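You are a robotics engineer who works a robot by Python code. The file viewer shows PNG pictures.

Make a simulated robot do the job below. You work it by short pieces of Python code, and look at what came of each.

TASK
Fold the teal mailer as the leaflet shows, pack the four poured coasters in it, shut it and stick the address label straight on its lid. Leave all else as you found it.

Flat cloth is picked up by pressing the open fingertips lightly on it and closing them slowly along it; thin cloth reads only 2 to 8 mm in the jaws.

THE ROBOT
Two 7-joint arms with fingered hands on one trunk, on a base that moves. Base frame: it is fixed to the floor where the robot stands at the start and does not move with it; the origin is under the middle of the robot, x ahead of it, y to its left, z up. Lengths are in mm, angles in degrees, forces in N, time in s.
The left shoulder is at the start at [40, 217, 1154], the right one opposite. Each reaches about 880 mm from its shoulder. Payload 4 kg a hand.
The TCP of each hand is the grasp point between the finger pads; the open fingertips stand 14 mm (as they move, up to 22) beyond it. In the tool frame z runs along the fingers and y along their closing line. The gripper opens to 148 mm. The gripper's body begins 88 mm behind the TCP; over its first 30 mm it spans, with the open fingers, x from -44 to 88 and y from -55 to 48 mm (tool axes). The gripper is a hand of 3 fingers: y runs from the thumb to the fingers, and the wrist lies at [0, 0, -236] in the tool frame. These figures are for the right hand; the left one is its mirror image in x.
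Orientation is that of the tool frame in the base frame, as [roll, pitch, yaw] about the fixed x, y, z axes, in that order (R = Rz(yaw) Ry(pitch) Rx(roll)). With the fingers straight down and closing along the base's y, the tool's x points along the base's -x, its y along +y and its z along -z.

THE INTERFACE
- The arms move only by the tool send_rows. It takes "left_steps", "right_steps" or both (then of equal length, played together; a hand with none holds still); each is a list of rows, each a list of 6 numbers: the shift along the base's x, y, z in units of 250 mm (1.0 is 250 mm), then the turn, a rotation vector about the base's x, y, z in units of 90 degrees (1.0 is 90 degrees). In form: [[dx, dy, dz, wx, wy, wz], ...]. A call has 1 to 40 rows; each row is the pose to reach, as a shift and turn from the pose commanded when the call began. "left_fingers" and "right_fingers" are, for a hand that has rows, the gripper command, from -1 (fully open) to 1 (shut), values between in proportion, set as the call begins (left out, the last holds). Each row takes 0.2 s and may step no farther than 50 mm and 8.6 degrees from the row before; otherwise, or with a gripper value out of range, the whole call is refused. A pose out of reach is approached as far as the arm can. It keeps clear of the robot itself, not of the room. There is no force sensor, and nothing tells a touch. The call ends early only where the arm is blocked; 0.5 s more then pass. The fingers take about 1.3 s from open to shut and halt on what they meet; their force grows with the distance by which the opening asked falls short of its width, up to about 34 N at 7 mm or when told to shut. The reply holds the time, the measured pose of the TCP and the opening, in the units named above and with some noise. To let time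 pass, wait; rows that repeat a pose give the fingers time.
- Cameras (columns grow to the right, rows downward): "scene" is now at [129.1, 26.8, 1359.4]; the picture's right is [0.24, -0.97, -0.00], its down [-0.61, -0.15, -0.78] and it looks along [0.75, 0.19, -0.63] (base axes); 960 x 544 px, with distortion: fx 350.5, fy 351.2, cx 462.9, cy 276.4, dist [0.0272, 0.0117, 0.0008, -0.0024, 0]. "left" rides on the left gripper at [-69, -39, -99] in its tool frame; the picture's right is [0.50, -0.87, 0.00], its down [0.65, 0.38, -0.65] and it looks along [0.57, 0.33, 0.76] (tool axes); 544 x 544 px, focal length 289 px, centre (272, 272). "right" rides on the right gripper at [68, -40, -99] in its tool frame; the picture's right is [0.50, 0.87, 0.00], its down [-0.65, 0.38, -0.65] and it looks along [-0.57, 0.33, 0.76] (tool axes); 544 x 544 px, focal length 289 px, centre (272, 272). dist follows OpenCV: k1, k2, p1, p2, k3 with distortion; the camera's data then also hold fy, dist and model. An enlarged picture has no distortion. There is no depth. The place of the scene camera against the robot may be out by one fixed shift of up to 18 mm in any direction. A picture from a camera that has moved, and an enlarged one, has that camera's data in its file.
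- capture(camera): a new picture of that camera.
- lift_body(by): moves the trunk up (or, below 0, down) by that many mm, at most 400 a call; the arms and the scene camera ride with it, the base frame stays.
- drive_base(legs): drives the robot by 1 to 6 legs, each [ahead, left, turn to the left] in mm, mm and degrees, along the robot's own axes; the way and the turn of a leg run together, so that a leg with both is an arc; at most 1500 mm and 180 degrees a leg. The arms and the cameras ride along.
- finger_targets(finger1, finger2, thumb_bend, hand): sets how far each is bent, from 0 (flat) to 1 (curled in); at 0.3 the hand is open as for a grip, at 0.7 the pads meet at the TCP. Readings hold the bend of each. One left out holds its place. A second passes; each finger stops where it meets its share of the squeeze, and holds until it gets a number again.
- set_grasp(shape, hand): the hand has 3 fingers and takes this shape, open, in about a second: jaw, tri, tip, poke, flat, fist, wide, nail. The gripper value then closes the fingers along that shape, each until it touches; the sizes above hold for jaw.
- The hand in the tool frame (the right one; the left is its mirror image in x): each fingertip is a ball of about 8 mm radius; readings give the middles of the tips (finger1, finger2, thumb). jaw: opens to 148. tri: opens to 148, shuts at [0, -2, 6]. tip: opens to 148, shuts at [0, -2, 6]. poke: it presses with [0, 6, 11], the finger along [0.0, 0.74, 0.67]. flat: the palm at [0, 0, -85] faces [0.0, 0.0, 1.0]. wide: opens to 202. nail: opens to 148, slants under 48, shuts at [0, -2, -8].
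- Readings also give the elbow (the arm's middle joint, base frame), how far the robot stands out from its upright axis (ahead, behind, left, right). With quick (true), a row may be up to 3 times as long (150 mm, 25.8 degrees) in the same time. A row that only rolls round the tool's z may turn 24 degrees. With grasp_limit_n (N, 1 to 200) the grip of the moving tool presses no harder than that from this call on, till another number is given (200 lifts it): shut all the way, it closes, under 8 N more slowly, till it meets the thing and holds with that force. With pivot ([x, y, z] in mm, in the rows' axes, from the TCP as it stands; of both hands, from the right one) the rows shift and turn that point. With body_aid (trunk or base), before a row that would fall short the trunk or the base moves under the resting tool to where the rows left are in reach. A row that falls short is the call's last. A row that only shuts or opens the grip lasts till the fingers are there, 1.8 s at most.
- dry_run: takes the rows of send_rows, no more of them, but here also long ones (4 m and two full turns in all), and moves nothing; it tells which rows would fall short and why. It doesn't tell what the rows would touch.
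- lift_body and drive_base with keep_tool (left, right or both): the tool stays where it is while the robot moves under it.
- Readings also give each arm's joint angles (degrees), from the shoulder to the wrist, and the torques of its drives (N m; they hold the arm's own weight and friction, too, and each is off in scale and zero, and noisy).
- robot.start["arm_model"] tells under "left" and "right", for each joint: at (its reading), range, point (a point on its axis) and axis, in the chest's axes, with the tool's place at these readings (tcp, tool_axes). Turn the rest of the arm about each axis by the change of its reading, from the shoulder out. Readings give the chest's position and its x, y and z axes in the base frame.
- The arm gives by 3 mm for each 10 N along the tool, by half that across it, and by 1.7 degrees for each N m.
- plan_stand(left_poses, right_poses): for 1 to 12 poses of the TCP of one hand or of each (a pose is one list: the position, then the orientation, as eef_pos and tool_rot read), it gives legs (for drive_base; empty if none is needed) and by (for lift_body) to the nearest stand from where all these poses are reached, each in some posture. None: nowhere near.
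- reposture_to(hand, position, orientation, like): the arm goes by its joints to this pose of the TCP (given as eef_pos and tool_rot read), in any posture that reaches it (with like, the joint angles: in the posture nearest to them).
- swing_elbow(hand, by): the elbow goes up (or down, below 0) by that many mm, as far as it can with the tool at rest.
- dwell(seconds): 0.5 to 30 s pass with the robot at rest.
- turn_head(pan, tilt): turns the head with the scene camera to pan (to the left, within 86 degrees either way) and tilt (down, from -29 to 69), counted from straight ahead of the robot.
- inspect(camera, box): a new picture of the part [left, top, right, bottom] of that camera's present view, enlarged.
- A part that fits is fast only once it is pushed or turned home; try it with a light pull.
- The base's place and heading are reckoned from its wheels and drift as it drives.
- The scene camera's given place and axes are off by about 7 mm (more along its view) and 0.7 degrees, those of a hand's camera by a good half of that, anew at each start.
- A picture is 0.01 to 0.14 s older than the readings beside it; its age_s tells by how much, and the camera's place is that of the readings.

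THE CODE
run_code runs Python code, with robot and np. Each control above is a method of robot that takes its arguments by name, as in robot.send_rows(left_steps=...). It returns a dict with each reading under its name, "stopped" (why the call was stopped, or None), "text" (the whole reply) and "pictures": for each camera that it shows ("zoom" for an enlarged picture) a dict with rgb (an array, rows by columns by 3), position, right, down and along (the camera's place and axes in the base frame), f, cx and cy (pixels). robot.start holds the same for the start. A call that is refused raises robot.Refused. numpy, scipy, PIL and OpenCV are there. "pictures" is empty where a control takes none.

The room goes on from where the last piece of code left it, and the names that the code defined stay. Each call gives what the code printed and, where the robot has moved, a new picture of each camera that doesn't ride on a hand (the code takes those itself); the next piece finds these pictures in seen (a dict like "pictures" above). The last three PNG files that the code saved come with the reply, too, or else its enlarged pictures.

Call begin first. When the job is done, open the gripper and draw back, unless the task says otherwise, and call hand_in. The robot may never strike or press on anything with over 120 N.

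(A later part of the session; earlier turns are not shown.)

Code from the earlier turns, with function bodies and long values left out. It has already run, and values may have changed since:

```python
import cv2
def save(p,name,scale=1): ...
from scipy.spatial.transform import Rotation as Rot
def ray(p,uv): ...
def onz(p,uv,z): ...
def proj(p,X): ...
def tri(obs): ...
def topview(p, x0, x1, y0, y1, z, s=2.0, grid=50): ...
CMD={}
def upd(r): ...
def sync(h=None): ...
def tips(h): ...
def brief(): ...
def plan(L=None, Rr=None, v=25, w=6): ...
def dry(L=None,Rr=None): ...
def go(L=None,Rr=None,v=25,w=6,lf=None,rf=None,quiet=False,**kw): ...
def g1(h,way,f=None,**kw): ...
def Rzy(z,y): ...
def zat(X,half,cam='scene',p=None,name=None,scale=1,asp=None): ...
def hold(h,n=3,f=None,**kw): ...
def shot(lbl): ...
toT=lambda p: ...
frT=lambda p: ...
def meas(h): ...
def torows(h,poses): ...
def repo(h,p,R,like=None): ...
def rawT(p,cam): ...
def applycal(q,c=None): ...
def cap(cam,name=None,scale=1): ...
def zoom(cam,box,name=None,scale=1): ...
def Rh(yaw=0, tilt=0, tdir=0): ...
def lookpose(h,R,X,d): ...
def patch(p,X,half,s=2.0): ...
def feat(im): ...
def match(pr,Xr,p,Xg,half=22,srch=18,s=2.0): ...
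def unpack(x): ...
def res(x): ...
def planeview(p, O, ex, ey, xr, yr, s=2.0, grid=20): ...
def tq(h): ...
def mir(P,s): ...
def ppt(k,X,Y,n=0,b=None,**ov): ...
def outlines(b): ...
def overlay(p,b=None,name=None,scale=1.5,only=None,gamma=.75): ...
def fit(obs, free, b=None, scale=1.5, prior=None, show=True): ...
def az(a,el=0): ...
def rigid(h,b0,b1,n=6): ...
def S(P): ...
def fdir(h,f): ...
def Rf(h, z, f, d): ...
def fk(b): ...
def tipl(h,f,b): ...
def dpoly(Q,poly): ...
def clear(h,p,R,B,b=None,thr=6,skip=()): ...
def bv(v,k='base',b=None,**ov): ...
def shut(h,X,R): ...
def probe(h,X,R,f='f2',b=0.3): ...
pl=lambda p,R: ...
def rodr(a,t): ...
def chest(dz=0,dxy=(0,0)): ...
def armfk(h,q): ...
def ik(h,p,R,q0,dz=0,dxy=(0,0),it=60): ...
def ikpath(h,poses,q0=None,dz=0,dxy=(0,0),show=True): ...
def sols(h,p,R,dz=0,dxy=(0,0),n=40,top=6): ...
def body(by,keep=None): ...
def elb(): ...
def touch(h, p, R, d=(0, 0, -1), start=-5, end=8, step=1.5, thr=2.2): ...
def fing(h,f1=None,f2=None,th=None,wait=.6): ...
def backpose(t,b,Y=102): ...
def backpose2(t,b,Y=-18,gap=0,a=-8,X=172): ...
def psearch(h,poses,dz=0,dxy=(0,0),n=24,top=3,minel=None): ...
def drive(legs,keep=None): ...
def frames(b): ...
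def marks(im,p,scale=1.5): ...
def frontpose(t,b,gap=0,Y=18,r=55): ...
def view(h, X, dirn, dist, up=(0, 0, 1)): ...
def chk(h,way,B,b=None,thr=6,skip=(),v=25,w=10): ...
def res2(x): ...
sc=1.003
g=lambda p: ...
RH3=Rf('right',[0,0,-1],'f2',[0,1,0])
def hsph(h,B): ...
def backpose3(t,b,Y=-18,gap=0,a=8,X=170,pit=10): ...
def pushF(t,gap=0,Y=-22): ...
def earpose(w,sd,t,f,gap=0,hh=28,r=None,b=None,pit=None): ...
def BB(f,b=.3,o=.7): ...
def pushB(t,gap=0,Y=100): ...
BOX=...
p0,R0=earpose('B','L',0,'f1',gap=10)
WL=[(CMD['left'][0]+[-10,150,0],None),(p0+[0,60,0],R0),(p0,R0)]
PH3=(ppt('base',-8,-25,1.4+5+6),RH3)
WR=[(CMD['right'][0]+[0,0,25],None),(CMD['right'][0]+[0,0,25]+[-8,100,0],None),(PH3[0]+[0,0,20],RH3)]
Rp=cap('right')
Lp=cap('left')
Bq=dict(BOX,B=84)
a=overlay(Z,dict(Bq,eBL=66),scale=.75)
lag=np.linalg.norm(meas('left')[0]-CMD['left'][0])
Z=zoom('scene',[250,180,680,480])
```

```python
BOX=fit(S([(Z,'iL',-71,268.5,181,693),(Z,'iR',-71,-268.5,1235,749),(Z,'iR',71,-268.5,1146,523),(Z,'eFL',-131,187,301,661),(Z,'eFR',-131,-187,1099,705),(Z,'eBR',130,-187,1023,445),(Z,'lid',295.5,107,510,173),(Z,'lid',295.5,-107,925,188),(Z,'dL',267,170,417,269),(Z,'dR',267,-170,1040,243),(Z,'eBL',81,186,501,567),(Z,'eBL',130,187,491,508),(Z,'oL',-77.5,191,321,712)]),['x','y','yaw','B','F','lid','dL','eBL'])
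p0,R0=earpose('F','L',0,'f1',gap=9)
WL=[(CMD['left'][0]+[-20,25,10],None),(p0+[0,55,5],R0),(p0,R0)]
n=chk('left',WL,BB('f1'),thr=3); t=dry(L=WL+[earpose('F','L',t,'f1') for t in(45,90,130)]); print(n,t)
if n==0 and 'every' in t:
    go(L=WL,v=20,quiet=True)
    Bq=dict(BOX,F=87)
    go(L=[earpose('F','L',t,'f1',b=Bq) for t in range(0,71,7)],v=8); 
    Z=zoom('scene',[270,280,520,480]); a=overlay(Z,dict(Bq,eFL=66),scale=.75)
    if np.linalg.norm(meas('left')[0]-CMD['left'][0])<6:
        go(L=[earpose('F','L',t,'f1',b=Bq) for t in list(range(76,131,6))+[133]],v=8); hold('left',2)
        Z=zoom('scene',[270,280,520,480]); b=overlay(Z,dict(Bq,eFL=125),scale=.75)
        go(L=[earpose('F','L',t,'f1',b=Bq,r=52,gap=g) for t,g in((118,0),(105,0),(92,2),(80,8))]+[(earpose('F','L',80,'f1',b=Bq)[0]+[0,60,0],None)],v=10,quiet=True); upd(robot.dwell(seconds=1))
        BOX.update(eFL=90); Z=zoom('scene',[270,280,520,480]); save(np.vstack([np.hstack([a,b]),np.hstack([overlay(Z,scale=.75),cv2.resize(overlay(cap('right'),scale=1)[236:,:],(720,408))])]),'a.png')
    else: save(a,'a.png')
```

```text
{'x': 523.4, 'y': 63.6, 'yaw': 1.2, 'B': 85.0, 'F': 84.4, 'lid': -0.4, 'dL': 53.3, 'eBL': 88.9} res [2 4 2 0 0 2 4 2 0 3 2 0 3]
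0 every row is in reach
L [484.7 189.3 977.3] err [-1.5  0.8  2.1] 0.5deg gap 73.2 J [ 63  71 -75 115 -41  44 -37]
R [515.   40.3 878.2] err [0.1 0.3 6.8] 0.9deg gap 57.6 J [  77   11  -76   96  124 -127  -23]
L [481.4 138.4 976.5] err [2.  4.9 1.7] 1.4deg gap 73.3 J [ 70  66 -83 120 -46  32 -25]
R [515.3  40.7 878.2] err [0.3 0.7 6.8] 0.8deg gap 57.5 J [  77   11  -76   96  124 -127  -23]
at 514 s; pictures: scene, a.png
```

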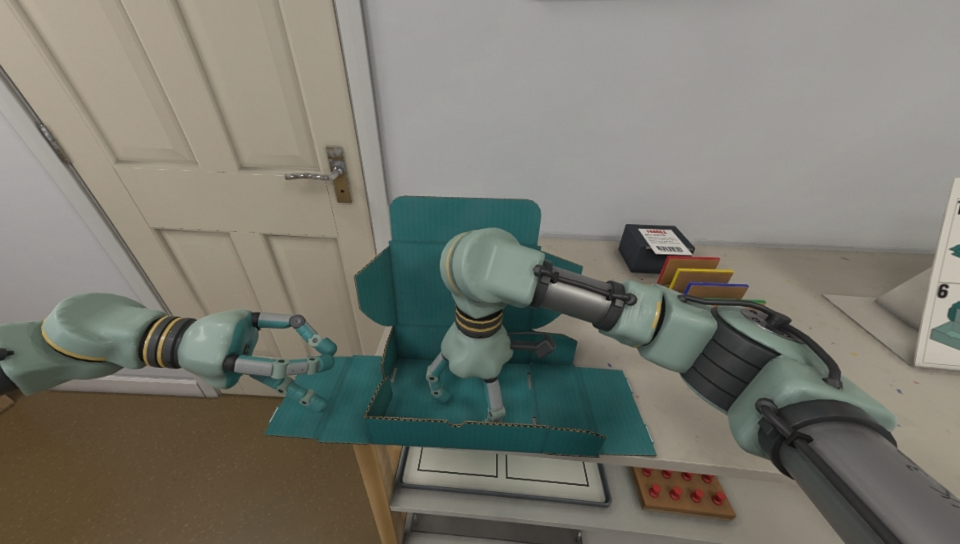

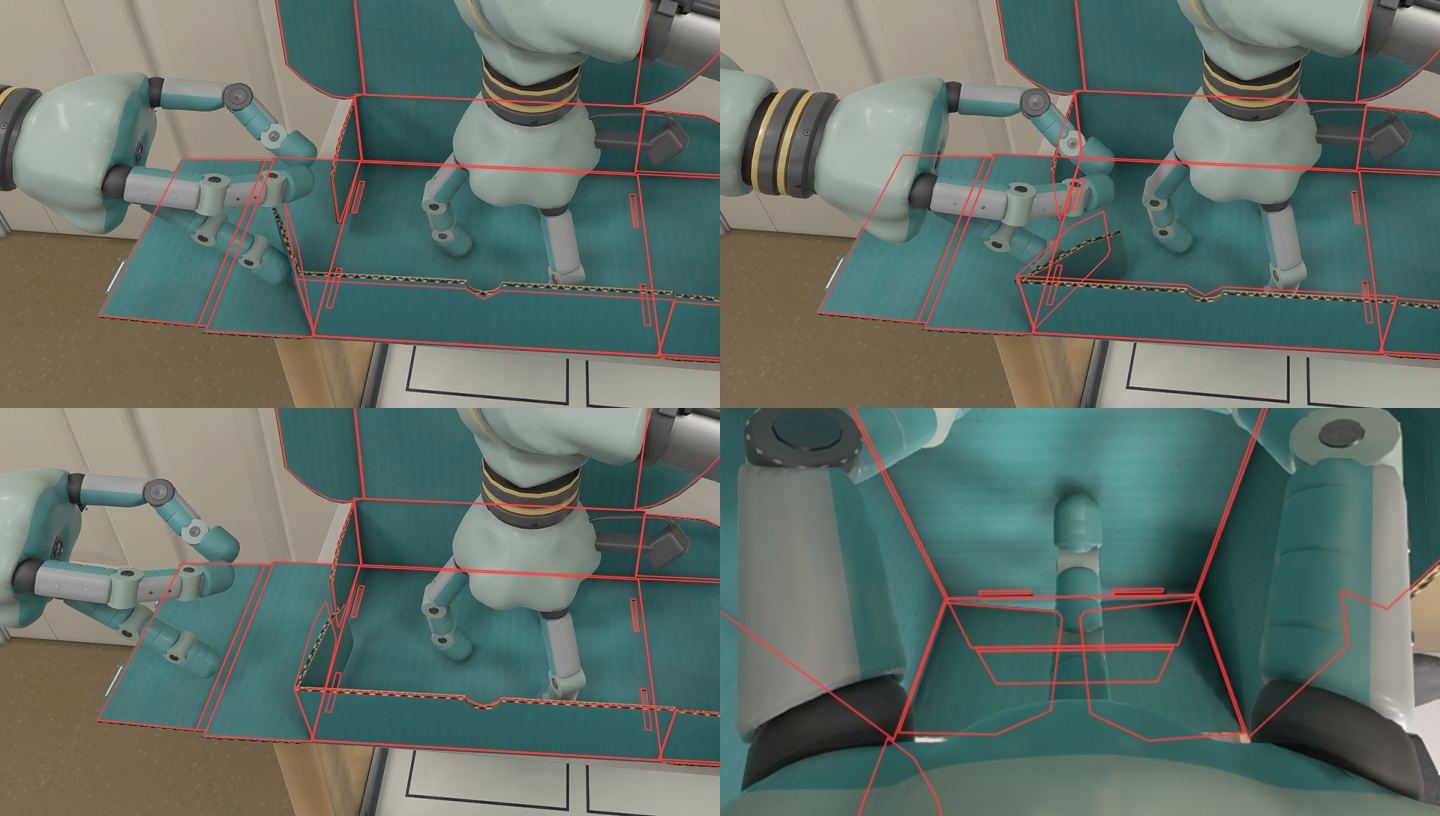

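```python
BOX.update(eFL=100,F=87)
def flappose(sd,t,back=0,pit=35,X=238,r=47,up=1,b=None):
    h='left' if sd=='L' else 'right'; s=1 if sd=='L' else -1; k='d'+sd; ov={k:t}
    zd=bv([-np.sin(np.radians(pit)),-s*np.cos(np.radians(pit)),0],k,b=b,**ov); n=bv([0,0,up],k,b=b,**ov)
    R=Rzy(zd,n); return ppt(k,X,s*(107.3+r),0,b=b,**ov)-R.apply([0,-2,4+back]),R
for up in(1,-1):
    W=[([480,330,1080],flappose('L',53,up=up)[1]),flappose('L',53,55,up=up)]
    print(up,chk('left',W,[.58]*3,thr=3),dry(L=W+[flappose('L',t,up=up) for t in(53,20,-14)]),[clear('left',*flappose('L',t,up=up),[.7]*3,dict(BOX,dL=t),skip=('dL',)) for t in(53,20,-14)])
```

```text
1 0 every row is in reach ['dL/f1d:-1 dL/f1T:-3 dL/f2m:5 dL/f2d:-1 dL/f2T:-3 dL/thd:2 dL/thT:-2', 'dL/f1d:-1 dL/f1T:-3 dL/f2m:5 dL/f2d:-1 dL/f2T:-3 dL/thd:2 dL/thT:-2', 'dL/f1d:-1 dL/f1T:-3 dL/f2m:4 dL/f2d:-1 dL/f2T:-3 dL/thd:2 dL/thT:-2']
-1 0 left hand would fall short: row 7 (row 7: joint 7 at its end (1 is at the shoulder); short by 16.0 mm and 22.0 degrees; another posture of the arm reaches the last pose; with body_aid the robot looks for a place from which the rows are in reach) ['dL/f1m:4 dL/f1d:-1 dL/f1T:-3 dL/f2d:-1 dL/f2T:-3 dL/thd:2 dL/thT:-2', 'dL/f1m:4 dL/f1d:-1 dL/f1T:-3 dL/f2d:-1 dL/f2T:-3 dL/thd:2 dL/thT:-2', 'dL/f1m:5 dL/f1d:-1 dL/f1T:-3 dL/f2d:-1 dL/f2T:-3 dL/thd:2 dL/thT:-2']
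at 514 s; pictures: scene
```

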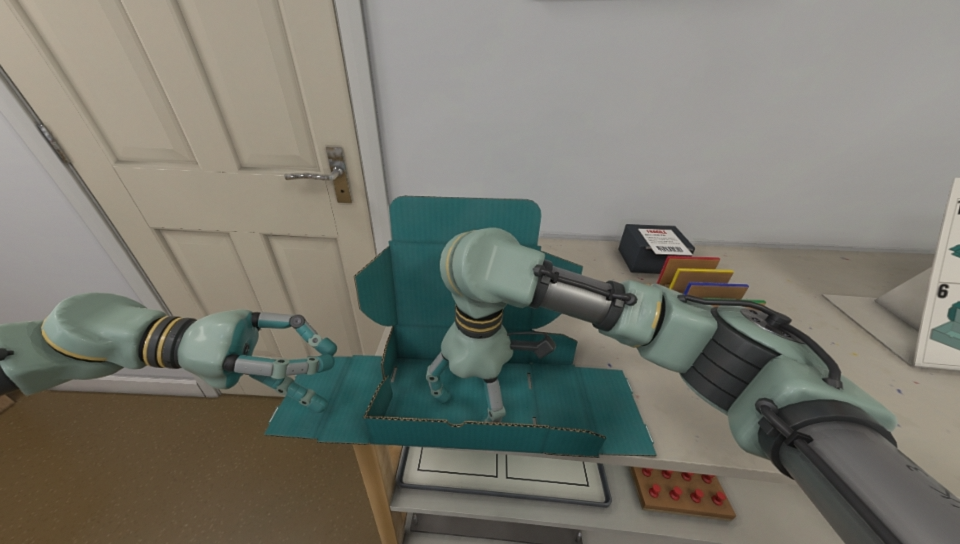

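```python
W=[(CMD['left'][0]+[0,40,50],None),([480,330,1080],flappose('L',53)[1]),flappose('L',53,50)]
go(L=W[:1],v=25,quiet=True); upd(robot.set_grasp(shape='jaw',hand='left'))
go(L=W[1:],lf=0.4,v=25,w=8); hold('left',2)
Lp=cap('left'); overlay(Lp,name='a.png');
```

```text
L [ 541.   227.1 1064.4] err [-0.3  1.7  2.1] 0.3deg gap 43.1 J [  84   67  -64  132 -123   73  105]
R [515.6  40.6 877.7] err [0.6 0.6 6.3] 0.3deg gap 56.5 J [  77   10  -76   96  124 -129  -22]
at 521 s; pictures: scene, a.png
```

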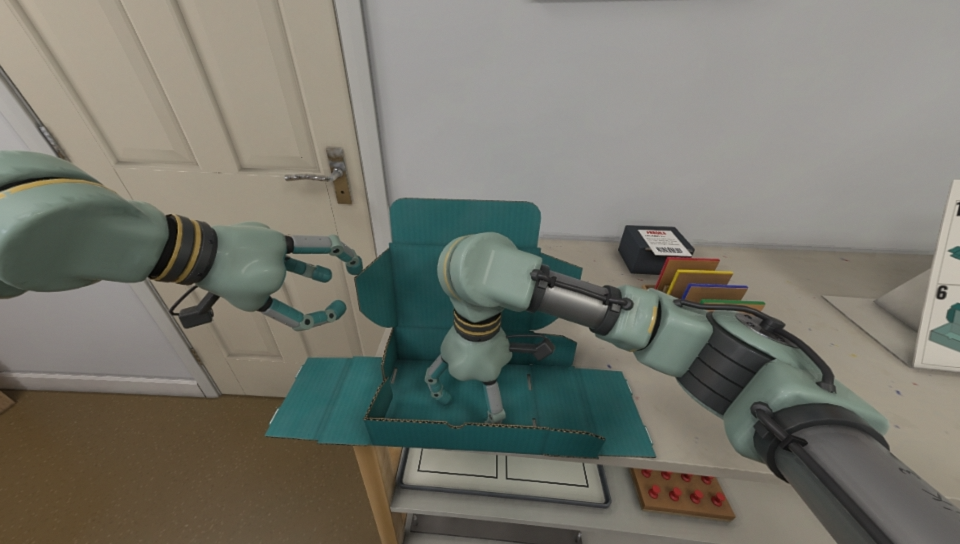

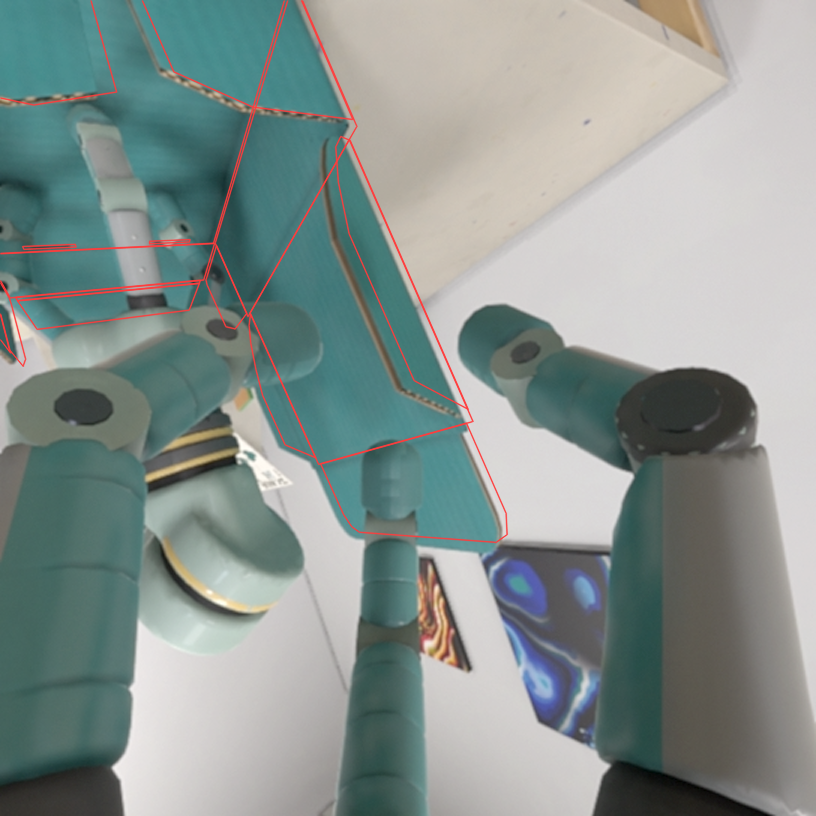

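```python
go(L=[flappose('L',55)],v=12,quiet=True); hold('left',5,f=1); brief()
go(L=[flappose('L',t) for t in range(50,-16,-5)],v=8,w=5); hold('left',2)
Z=zoom('scene',[250,180,680,480]); a=overlay(Z,dict(BOX,dL=-15),scale=.75)
hold('left',4,f=0.4)
go(L=[flappose('L',-10,60)],v=15,quiet=True)
BOX['dL']=0
Z=zoom('scene',[250,180,680,480]); save(np.hstack([a,overlay(Z,scale=.75)]),'a.png'); Lp=cap('left'); overlay(Lp,name='b.png',scale=1.2);
```

```text
L [ 569.4  201.1 1030. ] err [-1.2  1.1 -0.8] 0.5deg gap 1.6 J [  80   60  -67  129 -133   73  110]
R [516.5  40.1 879.7] err [1.5 0.1 8.3] 0.5deg gap 55.9 J [  77   11  -75   96  124 -129  -22]
L [ 623.9  224.1 1024.7] err [ 0.2  2.2 -1.1] 0.1deg gap 2.0 J [ 88  37 -78  50 -83 121 -32]
R [516.6  40.7 879.7] err [1.6 0.7 8.3] 0.5deg gap 55.6 J [  77   11  -75   96  124 -129  -22]
at 533 s; pictures: scene, a.png, b.png
```

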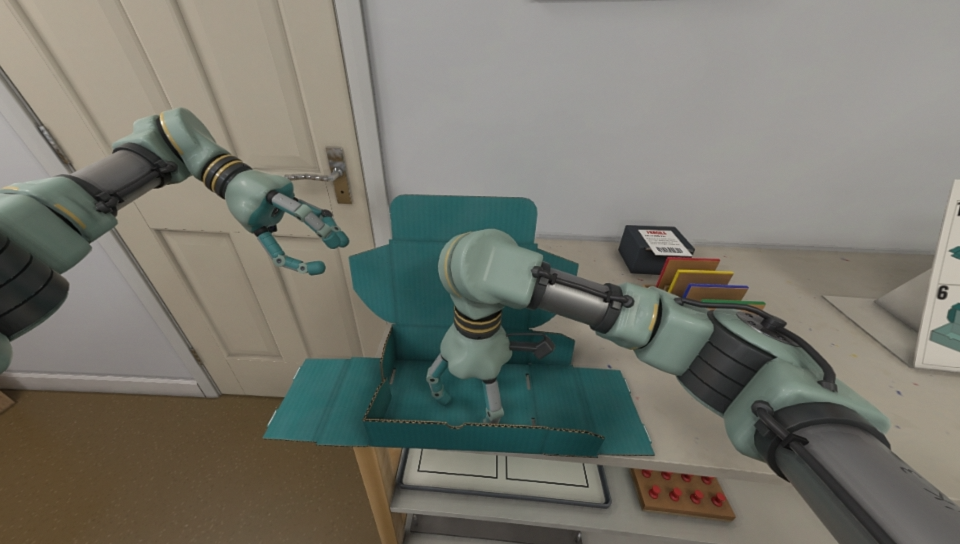

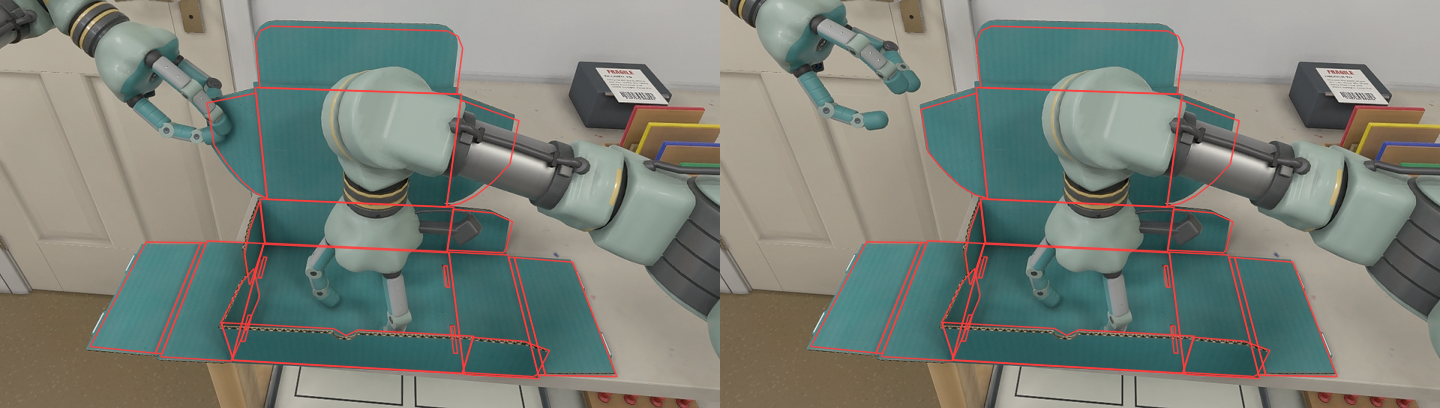

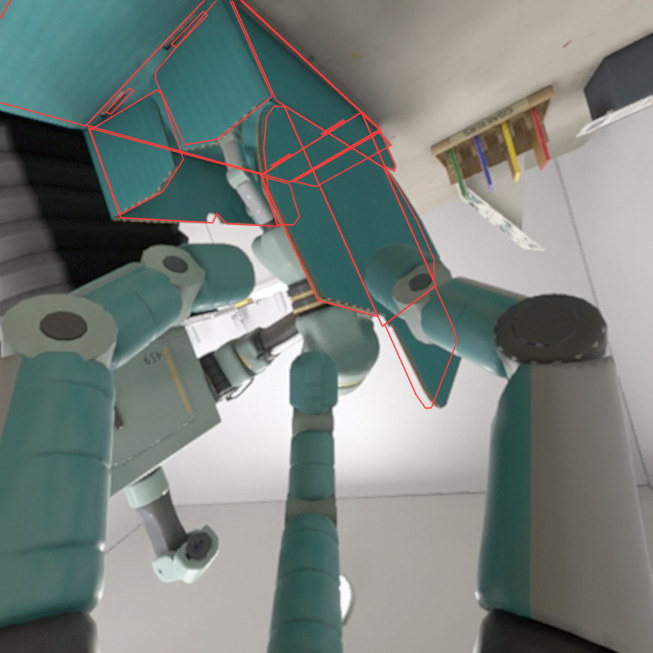

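```python
BOX.update(dL=3,B=83,x=522.5,y=65,yaw=1.4)
go(Rr=[(CMD['right'][0]+[0,0,20],None)],v=10,quiet=True)
RR0=Rf('right',az(75,-25),'f1',[0,0,-1])
WR=[(CMD['right'][0]+[0,-30,90],None),([480,-200,1010],None)]
print(chk('right',WR,[.52]*3,thr=3)); go(Rr=WR,v=25,quiet=True)
RL3=Rf('left',[0,0,-1],'f2',bv([0,-1,0])); PL3=(ppt('base',-8,25,1.4+5+6),RL3)
WL=[([520,290,1060],Rf('left',az(-90,-65),'f2',[0,-1,0])),(PL3[0]+[0,0,130],RL3),(PL3[0]+[0,0,20],RL3)]
print(chk('left',WL,[.52]*3,thr=3),dry(L=WL))
def earpose(w,sd,t,f,gap=0,hh=28,r=None,b=None):
    h='left' if sd=='L' else 'right'; s=1 if sd=='L' else -1; k='e'+w+sd; b=b or BOX
    r=np.interp(t,[0,130],[63,50]) if r is None else r
    if w=='B': lean=np.interp(t,[0,20,130],[-.25,-.2,.5]); pit=14; a=np.interp(t,[0,60],[14,12])
    else: lean=.1; pit=15; a=np.interp(t,[0,60],[3,8])
    R=Rf(h,bv(az(-s*(90-a),-pit),b=b),f,bv([lean,0,-1],b=b))
    return probe(h,ppt(k,(77+hh)*(1 if w=='B' else -1),s*(115.3+r),-np.interp(t,[0,60],[9.4,7])-gap,b=b,**{k:t}),R,f=f)
BC=[.3,.88,1.0]
for w in 'BF':
    for t in(0,15,30,60,90,110,130):
        p,R=earpose(w,'R',t,'f1'); print(w,t,np.round(p+R.apply([0,0,-236])),clear('right',p,R,BC,dict(BOX,**{'e'+w+'R':t,**({'eBR':90} if w=='F' else {})}),thr=14))
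path=[([500,-250,1000],earpose('B','R',0,'f1')[1])]+[earpose('B','R',t,'f1') for t in(0,45,90,130)]+[earpose('F','R',t,'f1') for t in(0,45,90,130)]
o=psearch('right',path,top=4,n=30,minel=1000)
```

```text
0
0 every row is in reach
B 0 [ 589. -326. 1027.] eBR/f1m:5 eBR/f1d:-2 eBR/f1T:-0 dR/f2m:12
B 15 [ 572. -325. 1029.] eBR/f1m:6 eBR/f1d:-1 eBR/f1T:-0
B 30 [ 553. -318. 1032.] eBR/f1m:8 eBR/f1d:1 eBR/f1T:-0
B 60 [ 517. -295. 1036.] eBR/f1m:14 eBR/f1d:4 eBR/f1T:0
B 90 [ 493. -266. 1034.] eBR/f1d:6 eBR/f1T:1
B 110 [ 485. -247. 1031.] eBR/f1d:7 eBR/f1T:1
B 130 [ 485. -230. 1027.] eBR/f1d:6 eBR/f1T:1
F 0 [ 424. -328. 1033.] eFR/f1m:8 eFR/f1d:0 eFR/f1T:1
F 15 [ 436. -326. 1034.] eFR/f1m:10 eFR/f1d:2 eFR/f1T:1
F 30 [ 447. -320. 1035.] eFR/f1m:13 eFR/f1d:4 eFR/f1T:1
F 60 [ 460. -297. 1036.] eFR/f1d:6 eFR/f1T:1
F 90 [ 468. -269. 1036.] eFR/f1d:6 eFR/f1T:1
F 110 [ 466. -251. 1036.] eFR/f1d:5 eFR/f1T:0
F 130 [ 457. -235. 1036.] eFR/f1m:13 eFR/f1d:3 eFR/f1T:-0
  m23 [ 54  78 -61  99 -40  67 -32] -> [ 61  54 -72 119 -66  32  -6] elbow [ 180 -539 1088] [ 302 -467 1032]
  m23 [  95   78 -111   99  -25   64  -43] -> [  88   54 -108  119  -12   18  -49] elbow [ 190 -540 1135] [ 326 -467 1121]
  m6 [ 118   74 -141   99  -13   64  -54] -> [  98   51 -122  119   18   20  -78] elbow [ 203 -534 1172] [ 337 -457 1156]
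  m2 [ 114   76 -135   99 -162  -63  163] -> [  98   51 -121  119 -153  -20  114] elbow [ 199 -536 1162] [ 337 -458 1154]
at 538 s; pictures: scene
```

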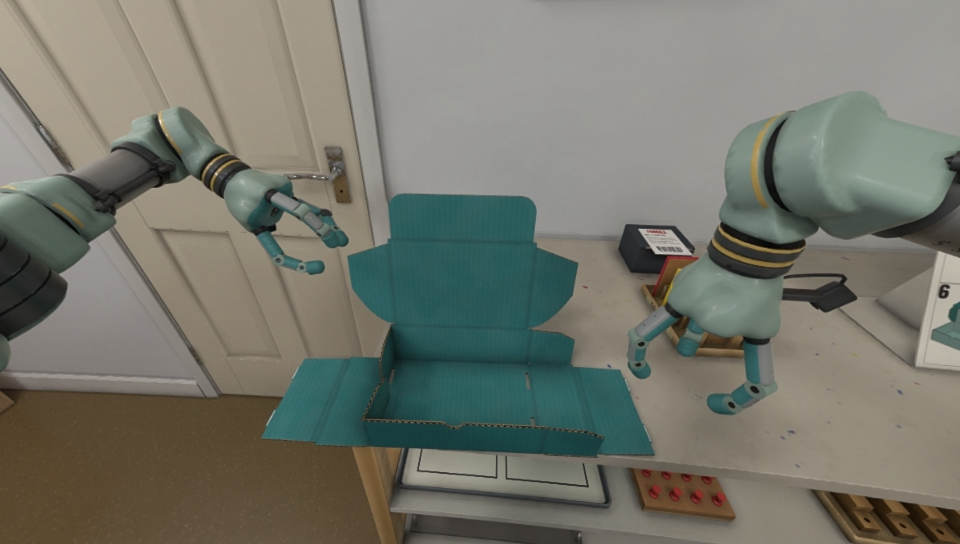

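```python
go(Rr=[([420,-370,1090],None)],v=30,quiet=True)
R0=earpose('B','R',0,'f1')[1]
q,e=ik('right',[440,-290,1090],R0,[70,78,-85,99,-32,65,-38]); print(q,e)
repo('right',[440,-290,1090],R0,like=q)
fing('right',.3,.3,1.0); fing('right',None,.88,None)
Z=zoom('scene',[250,180,680,480]); overlay(Z,name='a.png')
go(L=WL[:1],v=25,w=8,quiet=True); fing('left',.52,.52,.52)
go(L=WL[1:],v=25,w=8,quiet=True)
go(L=[(PL3[0]+[0,0,-4],RL3)]+[(None,None)]*2,v=5); print(tips('left')[:,2],tq('left'))
```

```text
[ 81.   90.5 -79.3 105.2 -37.2  75.7 -28.5] 0.006413529572945889
L [ 630.6  270.2 1060.5] err [ 0.5 -1.1  0.9] 0.2deg gap 43.5 J [ 92  40 -80  44 -85 127 -35]
R [ 438.7 -290.5 1090.4] err [-1.3 -0.5  0.4] 0.2deg gap 56.6 J [ 92  91 -90 106 -37  76 -28]
right [[70.9, 41.2, 6.3], [-70.8, 40.6, 6.1], [0.0, 28.1, -41.4]]
right [[70.9, 41.2, 6.3], [12.5, -6.3, -17.6], [-0.5, 29.6, -39.2]]
left [[-36.4, 20.0, 6.0], [36.0, 20.7, 5.9], [0.3, -40.9, 7.0]]
L [512.7  91.3 878.8] err [-1.2  1.5  7.4] 0.4deg gap 56.3 J [  89   23  -92  104 -125  106   79]
R [ 438.6 -290.7 1090.5] err [-1.4 -0.7  0.5] 0.2deg gap 70.5 J [ 92  91 -90 106 -37  76 -28]
[873.1 872.9 873.3] [19.  -1.6  2.7  0.6 -0.1 -0.2  0.1]
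at 560 s; pictures: scene, a.png
```

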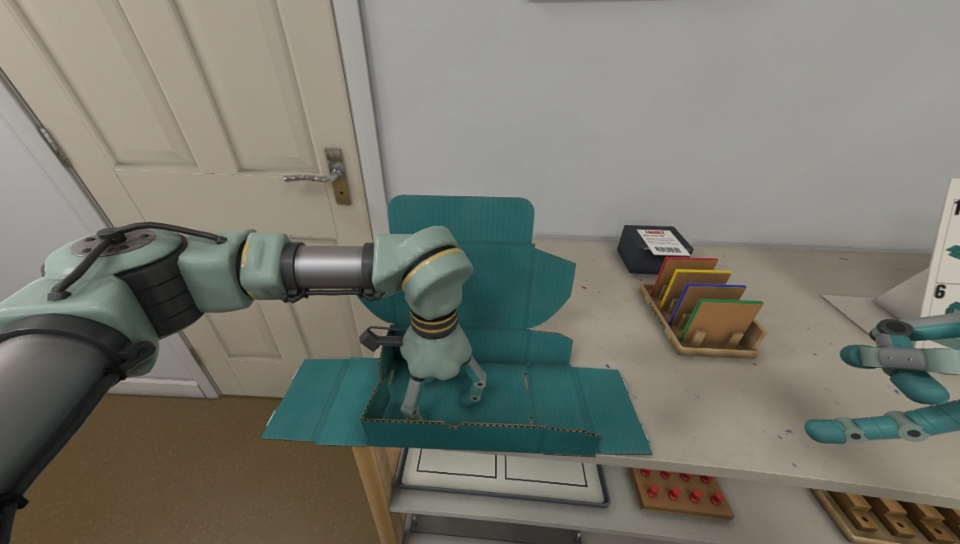

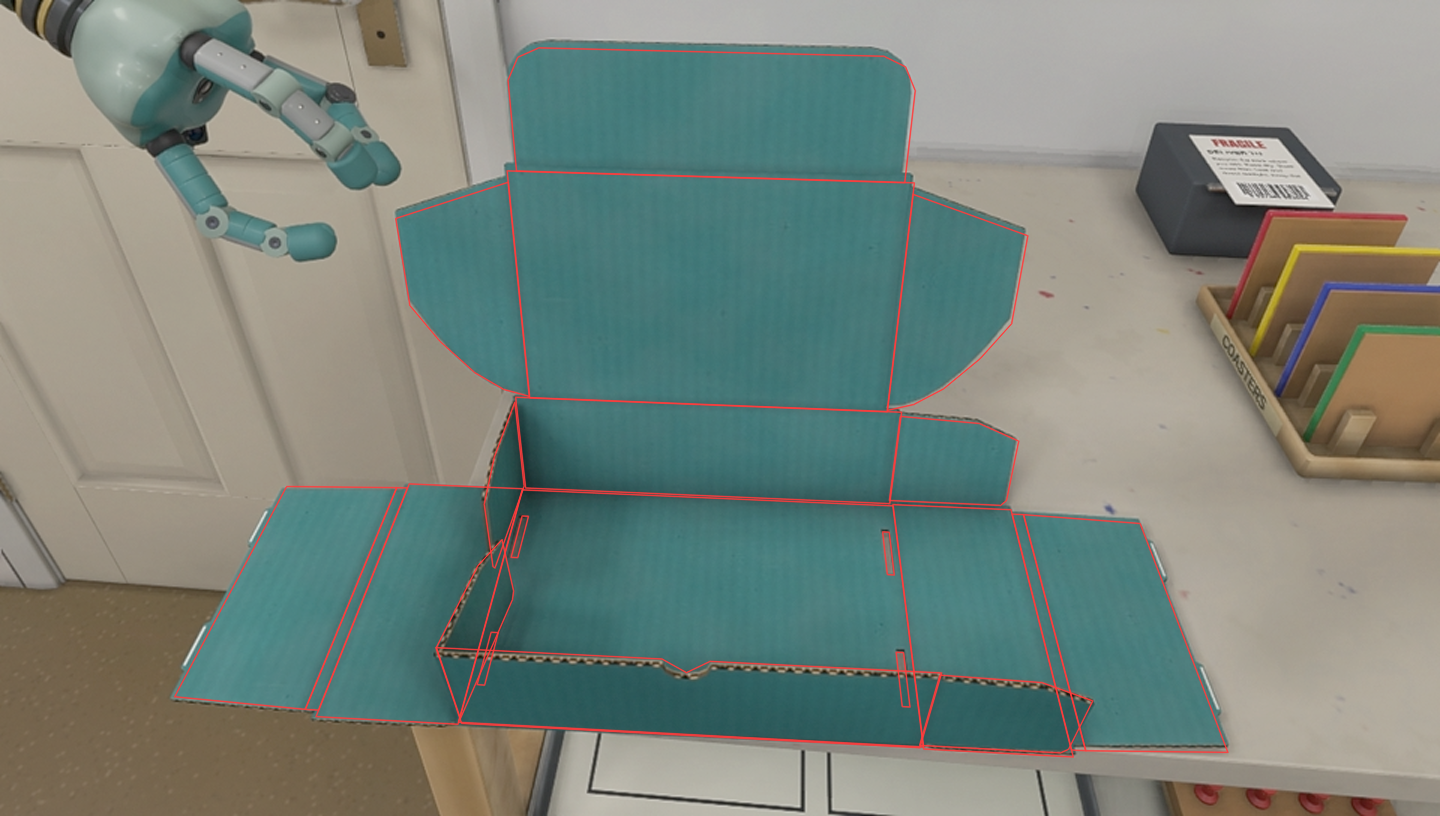

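```python
BOX.update(B=82,F=86,x=523,yaw=1.6)
p0,R0=earpose('B','R',0,'f1',gap=12)
WR=[(p0+[-20,-90,30],R0),(p0+[0,-45,0],R0),(p0,R0)]
n=chk('right',WR,BC,thr=3); t=dry(Rr=WR+[earpose('B','R',t,'f1') for t in(45,90,130)]); print(n,t)
if n==0 and 'every' in t:
    go(Rr=WR,v=20,quiet=True)
    Z=zoom('scene',[470,240,740,440]); a0=overlay(Z,scale=.75)
    Bq=dict(BOX,B=84)
    go(Rr=[earpose('B','R',t,'f1',b=Bq) for t in range(0,71,7)],v=8); 
    Z=zoom('scene',[440,240,690,440]); a=overlay(Z,dict(Bq,eBR=66),scale=.75)
    if np.linalg.norm(meas('right')[0]-CMD['right'][0])<6:
        go(Rr=[earpose('B','R',t,'f1',b=Bq) for t in range(76,131,6)],v=8); hold('right',2)
        Z=zoom('scene',[440,240,690,440]); b=overlay(Z,dict(Bq,eBR=125),scale=.75)
        go(Rr=[earpose('B','R',t,'f1',b=Bq,r=52,gap=g) for t,g in((118,0),(105,0),(92,2),(80,8))]+[(earpose('B','R',80,'f1',b=Bq)[0]+[-20,-85,10],None)],v=10,quiet=True); upd(robot.dwell(seconds=.5))
        BOX.update(eBR=92,B=85); Z=zoom('scene',[440,240,690,440]); save(np.vstack([np.hstack([a0,a]),np.hstack([b,overlay(Z,scale=.75)])]),'a.png')
    else: save(np.hstack([a0,a]),'a.png')
```

```text
7 [ 594.3 -211.2 1016.1] rack/cam:3
8 [ 613.5 -201.3 1006.8] rack/cam:-15
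9 [ 632.8 -191.4  997.6] rack/cam:-17
10 [ 639.5 -176.4  987.6] rack/cam:-10
11 [ 646.2 -161.4  977.6] rack/cam:-2
5 every row is in reach
at 560 s; pictures: scene
```

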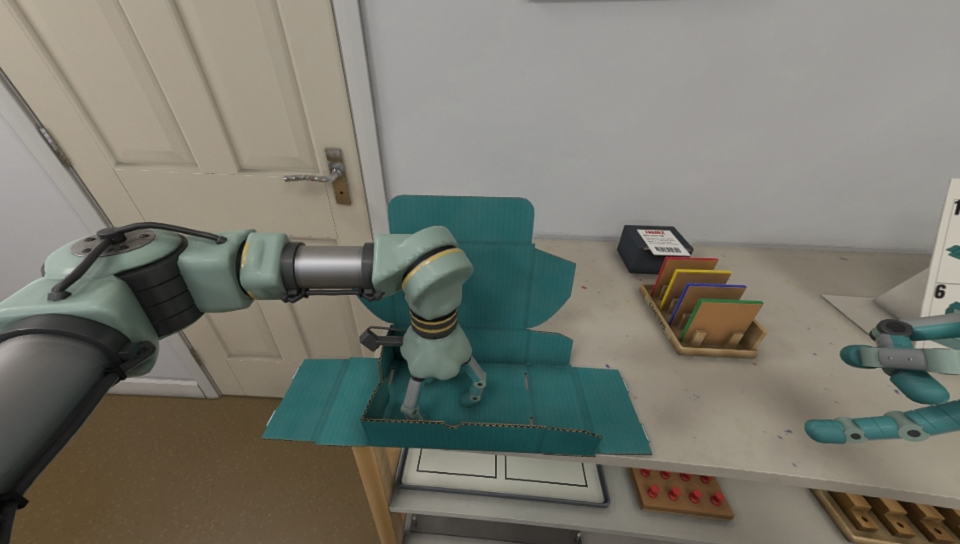

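```python
WR=[(p0+[-110,-45,25],R0),(p0+[-45,-31,6],R0),(p0+[0,-28,4],R0),(p0,R0)]
n=chk('right',WR,BC,thr=3,v=10); t=dry(Rr=WR+[earpose('B','R',t,'f1') for t in(45,90,130)]); print(n,t,clear('right',*WR[2],BC,thr=30))
if n==0 and 'every' in t:
    go(Rr=WR[:1],v=25,quiet=True); go(Rr=WR[1:],v=10,quiet=True)
    Z=zoom('scene',[470,240,740,440]); a0=overlay(Z,scale=.75)
    Bq=dict(BOX,B=84)
    go(Rr=[earpose('B','R',t,'f1',b=Bq) for t in range(0,71,7)],v=8); 
    Z=zoom('scene',[440,240,690,440]); a=overlay(Z,dict(Bq,eBR=66),scale=.75)
    if np.linalg.norm(meas('right')[0]-CMD['right'][0])<6:
        go(Rr=[earpose('B','R',t,'f1',b=Bq) for t in range(76,131,6)],v=8); hold('right',2)
        Z=zoom('scene',[440,240,690,440]); b=overlay(Z,dict(Bq,eBR=125),scale=.75)
        go(Rr=[earpose('B','R',t,'f1',b=Bq,r=52,gap=g) for t,g in((118,0),(105,0),(92,2),(80,8))]+[(earpose('B','R',80,'f1',b=Bq)[0]+[-30,-80,10],None)],v=10,quiet=True); upd(robot.dwell(seconds=.5))
        BOX.update(eBR=92,B=85); Z=zoom('scene',[440,240,690,440]); save(np.vstack([np.hstack([a0,a]),np.hstack([b,overlay(Z,scale=.75)])]),'a.png')
    else: save(np.hstack([a0,a]),'a.png')
```

```text
0 every row is in reach eBR/f1d:23 eBR/f1T:20 table/f1d:26 table/f1T:24 rack/wrist:16
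L [513.   91.1 878.9] err [-0.9  1.3  7.5] 0.5deg gap 57.0 J [  89   23  -93  104 -125  106   78]
R [550.1 -62.2 978.9] err [ 0.1 -1.5  1.1] 0.3deg gap 68.9 J [ 77  57 -90 106 -32  34 -38]
L [513.1  91.2 878.9] err [-0.8  1.4  7.5] 0.5deg gap 57.0 J [  89   23  -93  104 -125  106   78]
R [527.1  -4.4 967.7] err [ 0.1  0.5 -1.1] 0.3deg gap 67.2 J [ 75  52 -91 113 -40  21 -44]
at 580 s; pictures: scene, a.png
```

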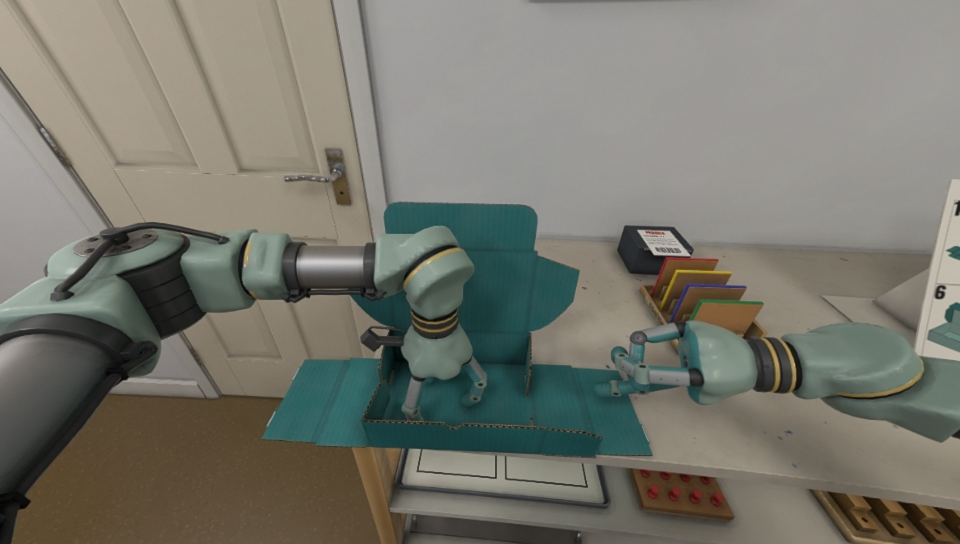

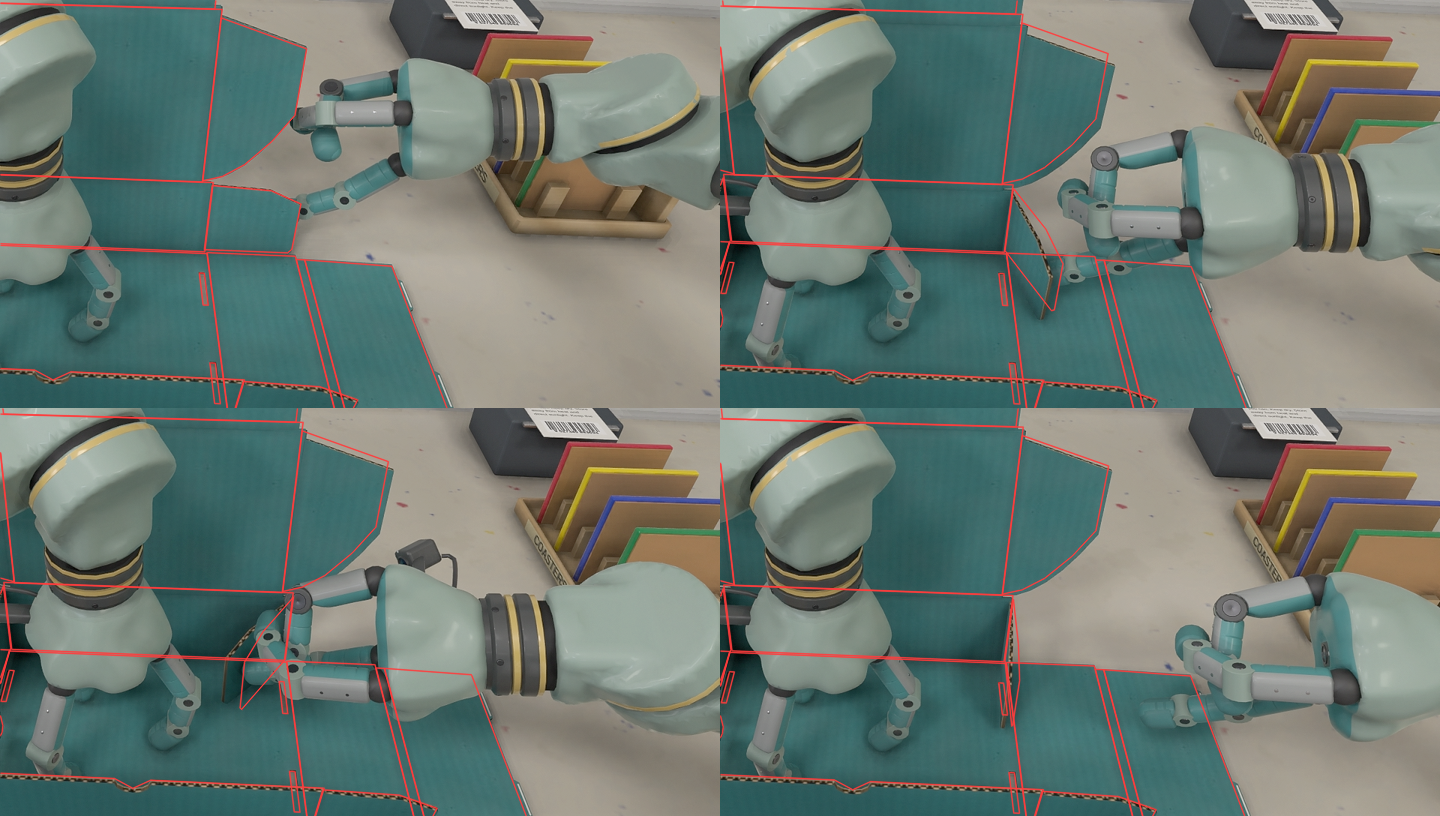

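```python
BOX.update(eBR=97,B=87)
p0,R0=earpose('F','R',0,'f1',gap=9)
WR=[(p0+[40,-45,12],R0),(p0+[0,-35,5],R0),(p0,R0)]
n=chk('right',WR,BC,thr=3,v=10); t=dry(Rr=WR+[earpose('F','R',t,'f1') for t in(45,90,130)]); print(n,t)
if n==0 and 'every' in t:
    go(Rr=WR,v=15,quiet=True)
    Bq=dict(BOX,F=87)
    go(Rr=[earpose('F','R',t,'f1',b=Bq) for t in range(0,71,7)],v=8)
    if np.linalg.norm(meas('right')[0]-CMD['right'][0])<6:
        go(Rr=[earpose('F','R',t,'f1',b=Bq) for t in range(77,127,6)],v=8); hold('right',2)
        go(Rr=[earpose('F','R',t,'f1',b=Bq,r=52,gap=g) for t,g in((115,0),(105,0),(92,2),(80,8))]+[(earpose('F','R',80,'f1',b=Bq)[0]+[0,-110,30],None)],v=10,quiet=True); upd(robot.dwell(seconds=.5))
    BOX.update(eFR=92); Z=zoom('scene',[330,250,700,480]); overlay(Z,name='a.png')
```

```text
0 every row is in reach
L [513.5  91.3 878.1] err [-0.4  1.5  6.7] 0.6deg gap 56.9 J [  89   23  -92  104 -125  106   78]
R [491.8 -61.9 974.7] err [-0.1 -0.3 -0.5] 0.2deg gap 67.2 J [ 77  62 -91 116 -35  33 -35]
L [513.6  91.4 878.2] err [-0.3  1.6  6.8] 0.6deg gap 56.9 J [  88   23  -93  104 -125  106   79]
R [486.5 -13.9 975.2] err [-0.1 -1.2  0.2] 0.1deg gap 68.2 J [ 79  56 -96 119 -36  22 -29]
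at 593 s; pictures: scene, a.png
```

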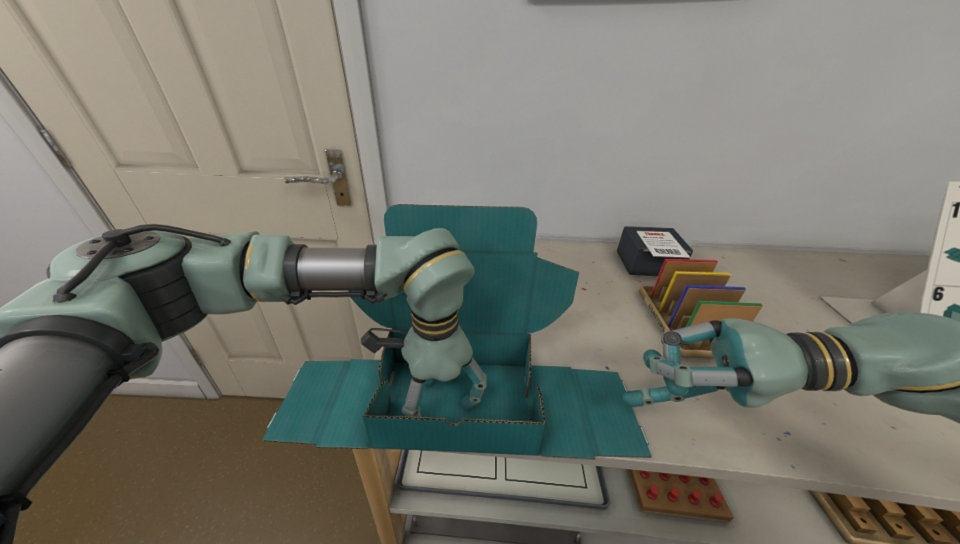

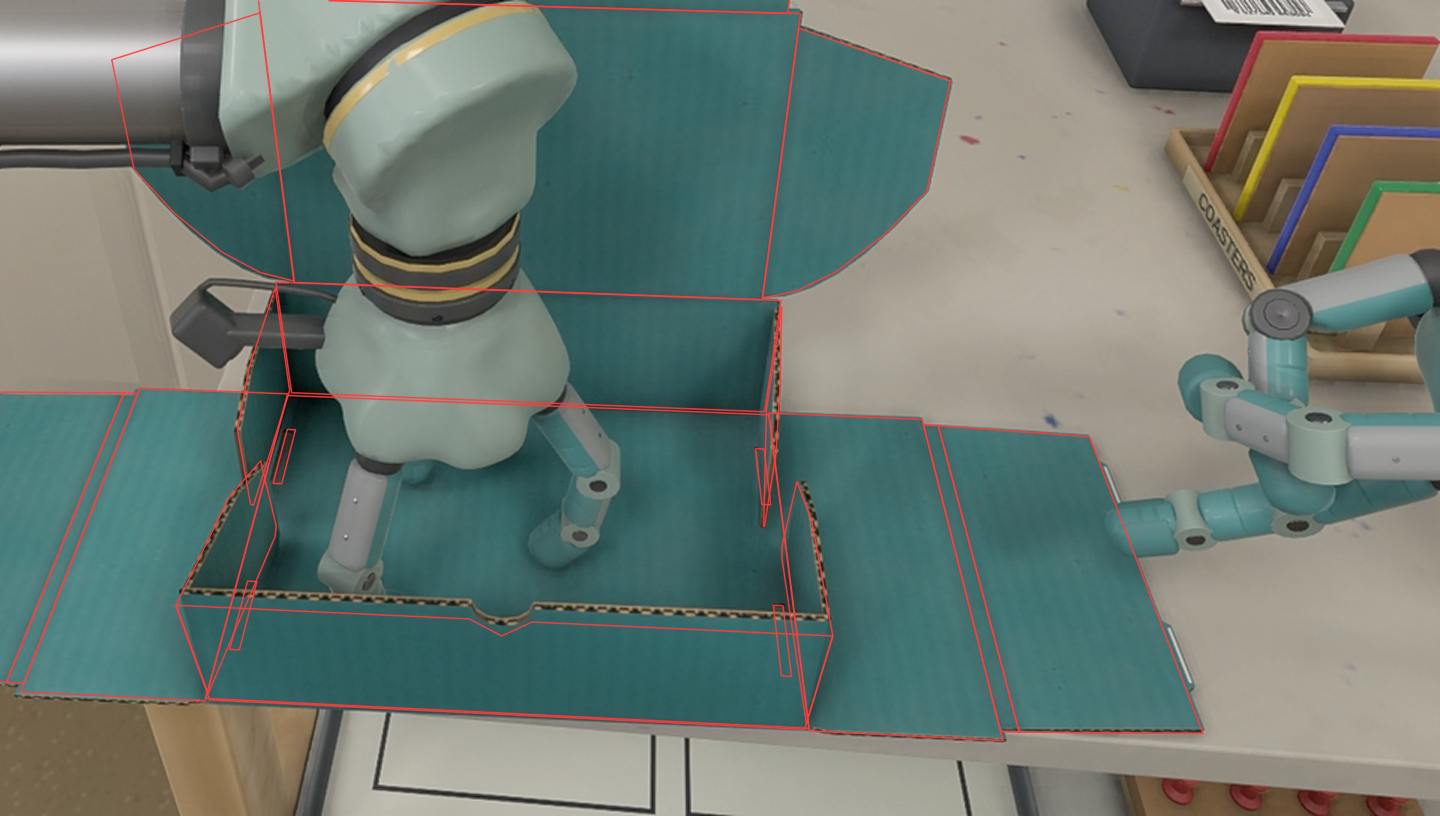

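```python
BOX.update(F=90,B=87,eFR=91,eFL=100,eBL=89,eBR=96,lid=0)
YI=198*sc
def sidepose(sd,o,psi,rho=56,gap=0,bf=.42,tilt=None,yaw=None,X=0,b=None):
    h='left' if sd=='L' else 'right'; s=1 if sd=='L' else -1; b=b or BOX
    ov={'o'+sd:o,'s'+sd:psi/2,'i'+sd:psi/2}; T=o+psi
    tilt=np.interp(T,[0,45,90,150],[88,62,35,0]) if tilt is None else tilt
    yaw=np.interp(T,[0,30,80],[28,22,0]) if yaw is None else yaw
    a=np.radians(tilt); Rz=Rot.from_euler('z',b['yaw']+s*yaw,degrees=True)
    R=Rz*Rf(h,[0,-s*np.sin(a),-np.cos(a)],'f2',[0,-s*np.cos(a),np.sin(a)])
    return probe(h,ppt('i'+sd,X,s*(YI+rho),-8.4-gap,b=b,**ov),R,b=bf)
BS=[.6,.42,.6]
path=[]
for o,psi in((0,0),(20,0),(45,0),(70,0),(90,0),(90,30),(90,60),(90,90),(90,110)):
    p,R=sidepose('L',o,psi); path.append((p,R)); print(o,psi,p,clear('left',p,R,BS,dict(BOX,oL=o,sL=psi/2,iL=psi/2),thr=8))
psearch('left',path,top=4,n=24)
RH3=Rf('right',[0,0,-1],'f2',bv([0,1,0])); PH3=(ppt('base',-6,-48,1.4+8+6),RH3)
print(clear('right',*PH3,[.54]*3,thr=8),dry(Rr=[([480,-170,1040],RH3),(PH3[0]+[0,0,110],RH3),PH3]))
```

```text
0 0 [511.9 326.5 795.3] iL/f2m:-2 iL/f2d:-5 iL/f2T:-1
20 0 [507.5 332.3 845.5] iL/f2m:1 iL/f2d:-3 iL/f2T:-1
45 0 [507.1 317.9 904.3] iL/f2m:6 iL/f2d:-1 iL/f2T:-0
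70 0 [513.5 283.1 949.9] iL/f2d:1 iL/f2T:0
90 0 [518.  244.4 971.5] iL/f2d:2 iL/f2T:0
90 30 [518.7 219.7 985.5] iL/f2d:4 iL/f2T:1
90 60 [519.4 195.  985.9] iL/f2d:6 iL/f2T:2
90 90 [519.8 181.3 958.1] iL/f2T:2
90 110 [519.8 180.7 937.4] eBL/thd:8 eBL/thT:4 oL/f1d:3 oL/f1T:2 oL/thd:3 oL/thT:2 sL/f1d:4 sL/f1T:3 sL/thd:4 sL/thT:3 iL/f2T:2
  m37 [ 20  62 -56  78 -14  64 -30] -> [  97   36  -94  107 -119  107   69] elbow [173 556 971] [ 401  433 1179]
  m36 [ 35  65 -79  78   0  66 -41] -> [ 108   34 -111  107 -105   91   74] elbow [198 563 999] [ 395  424 1234]
  m36 [  9  56 -33  78 -33  65 -17] -> [  90   36  -84  107 -128  118   63] elbow [149 539 935] [ 403  433 1145]
  m28 [  2  45  -8  78 -61  74  -3] -> [  84   35  -76  107 -136  127   58] elbow [129 498 882] [ 404  429 1119]
base/f1T:3 base/f2T:3 base/thT:3 table/f1T:5 table/f2T:5 table/thT:5 right hand would fall short: row 3, 4 (row 3: the arm would meet the other arm; short by 31.0 mm and 0.0 degrees; the last pose is in reach with the trunk moved by -250.0 mm; with body_aid the robot looks for a place from which the rows are in reach)
at 593 s; pictures: scene
```

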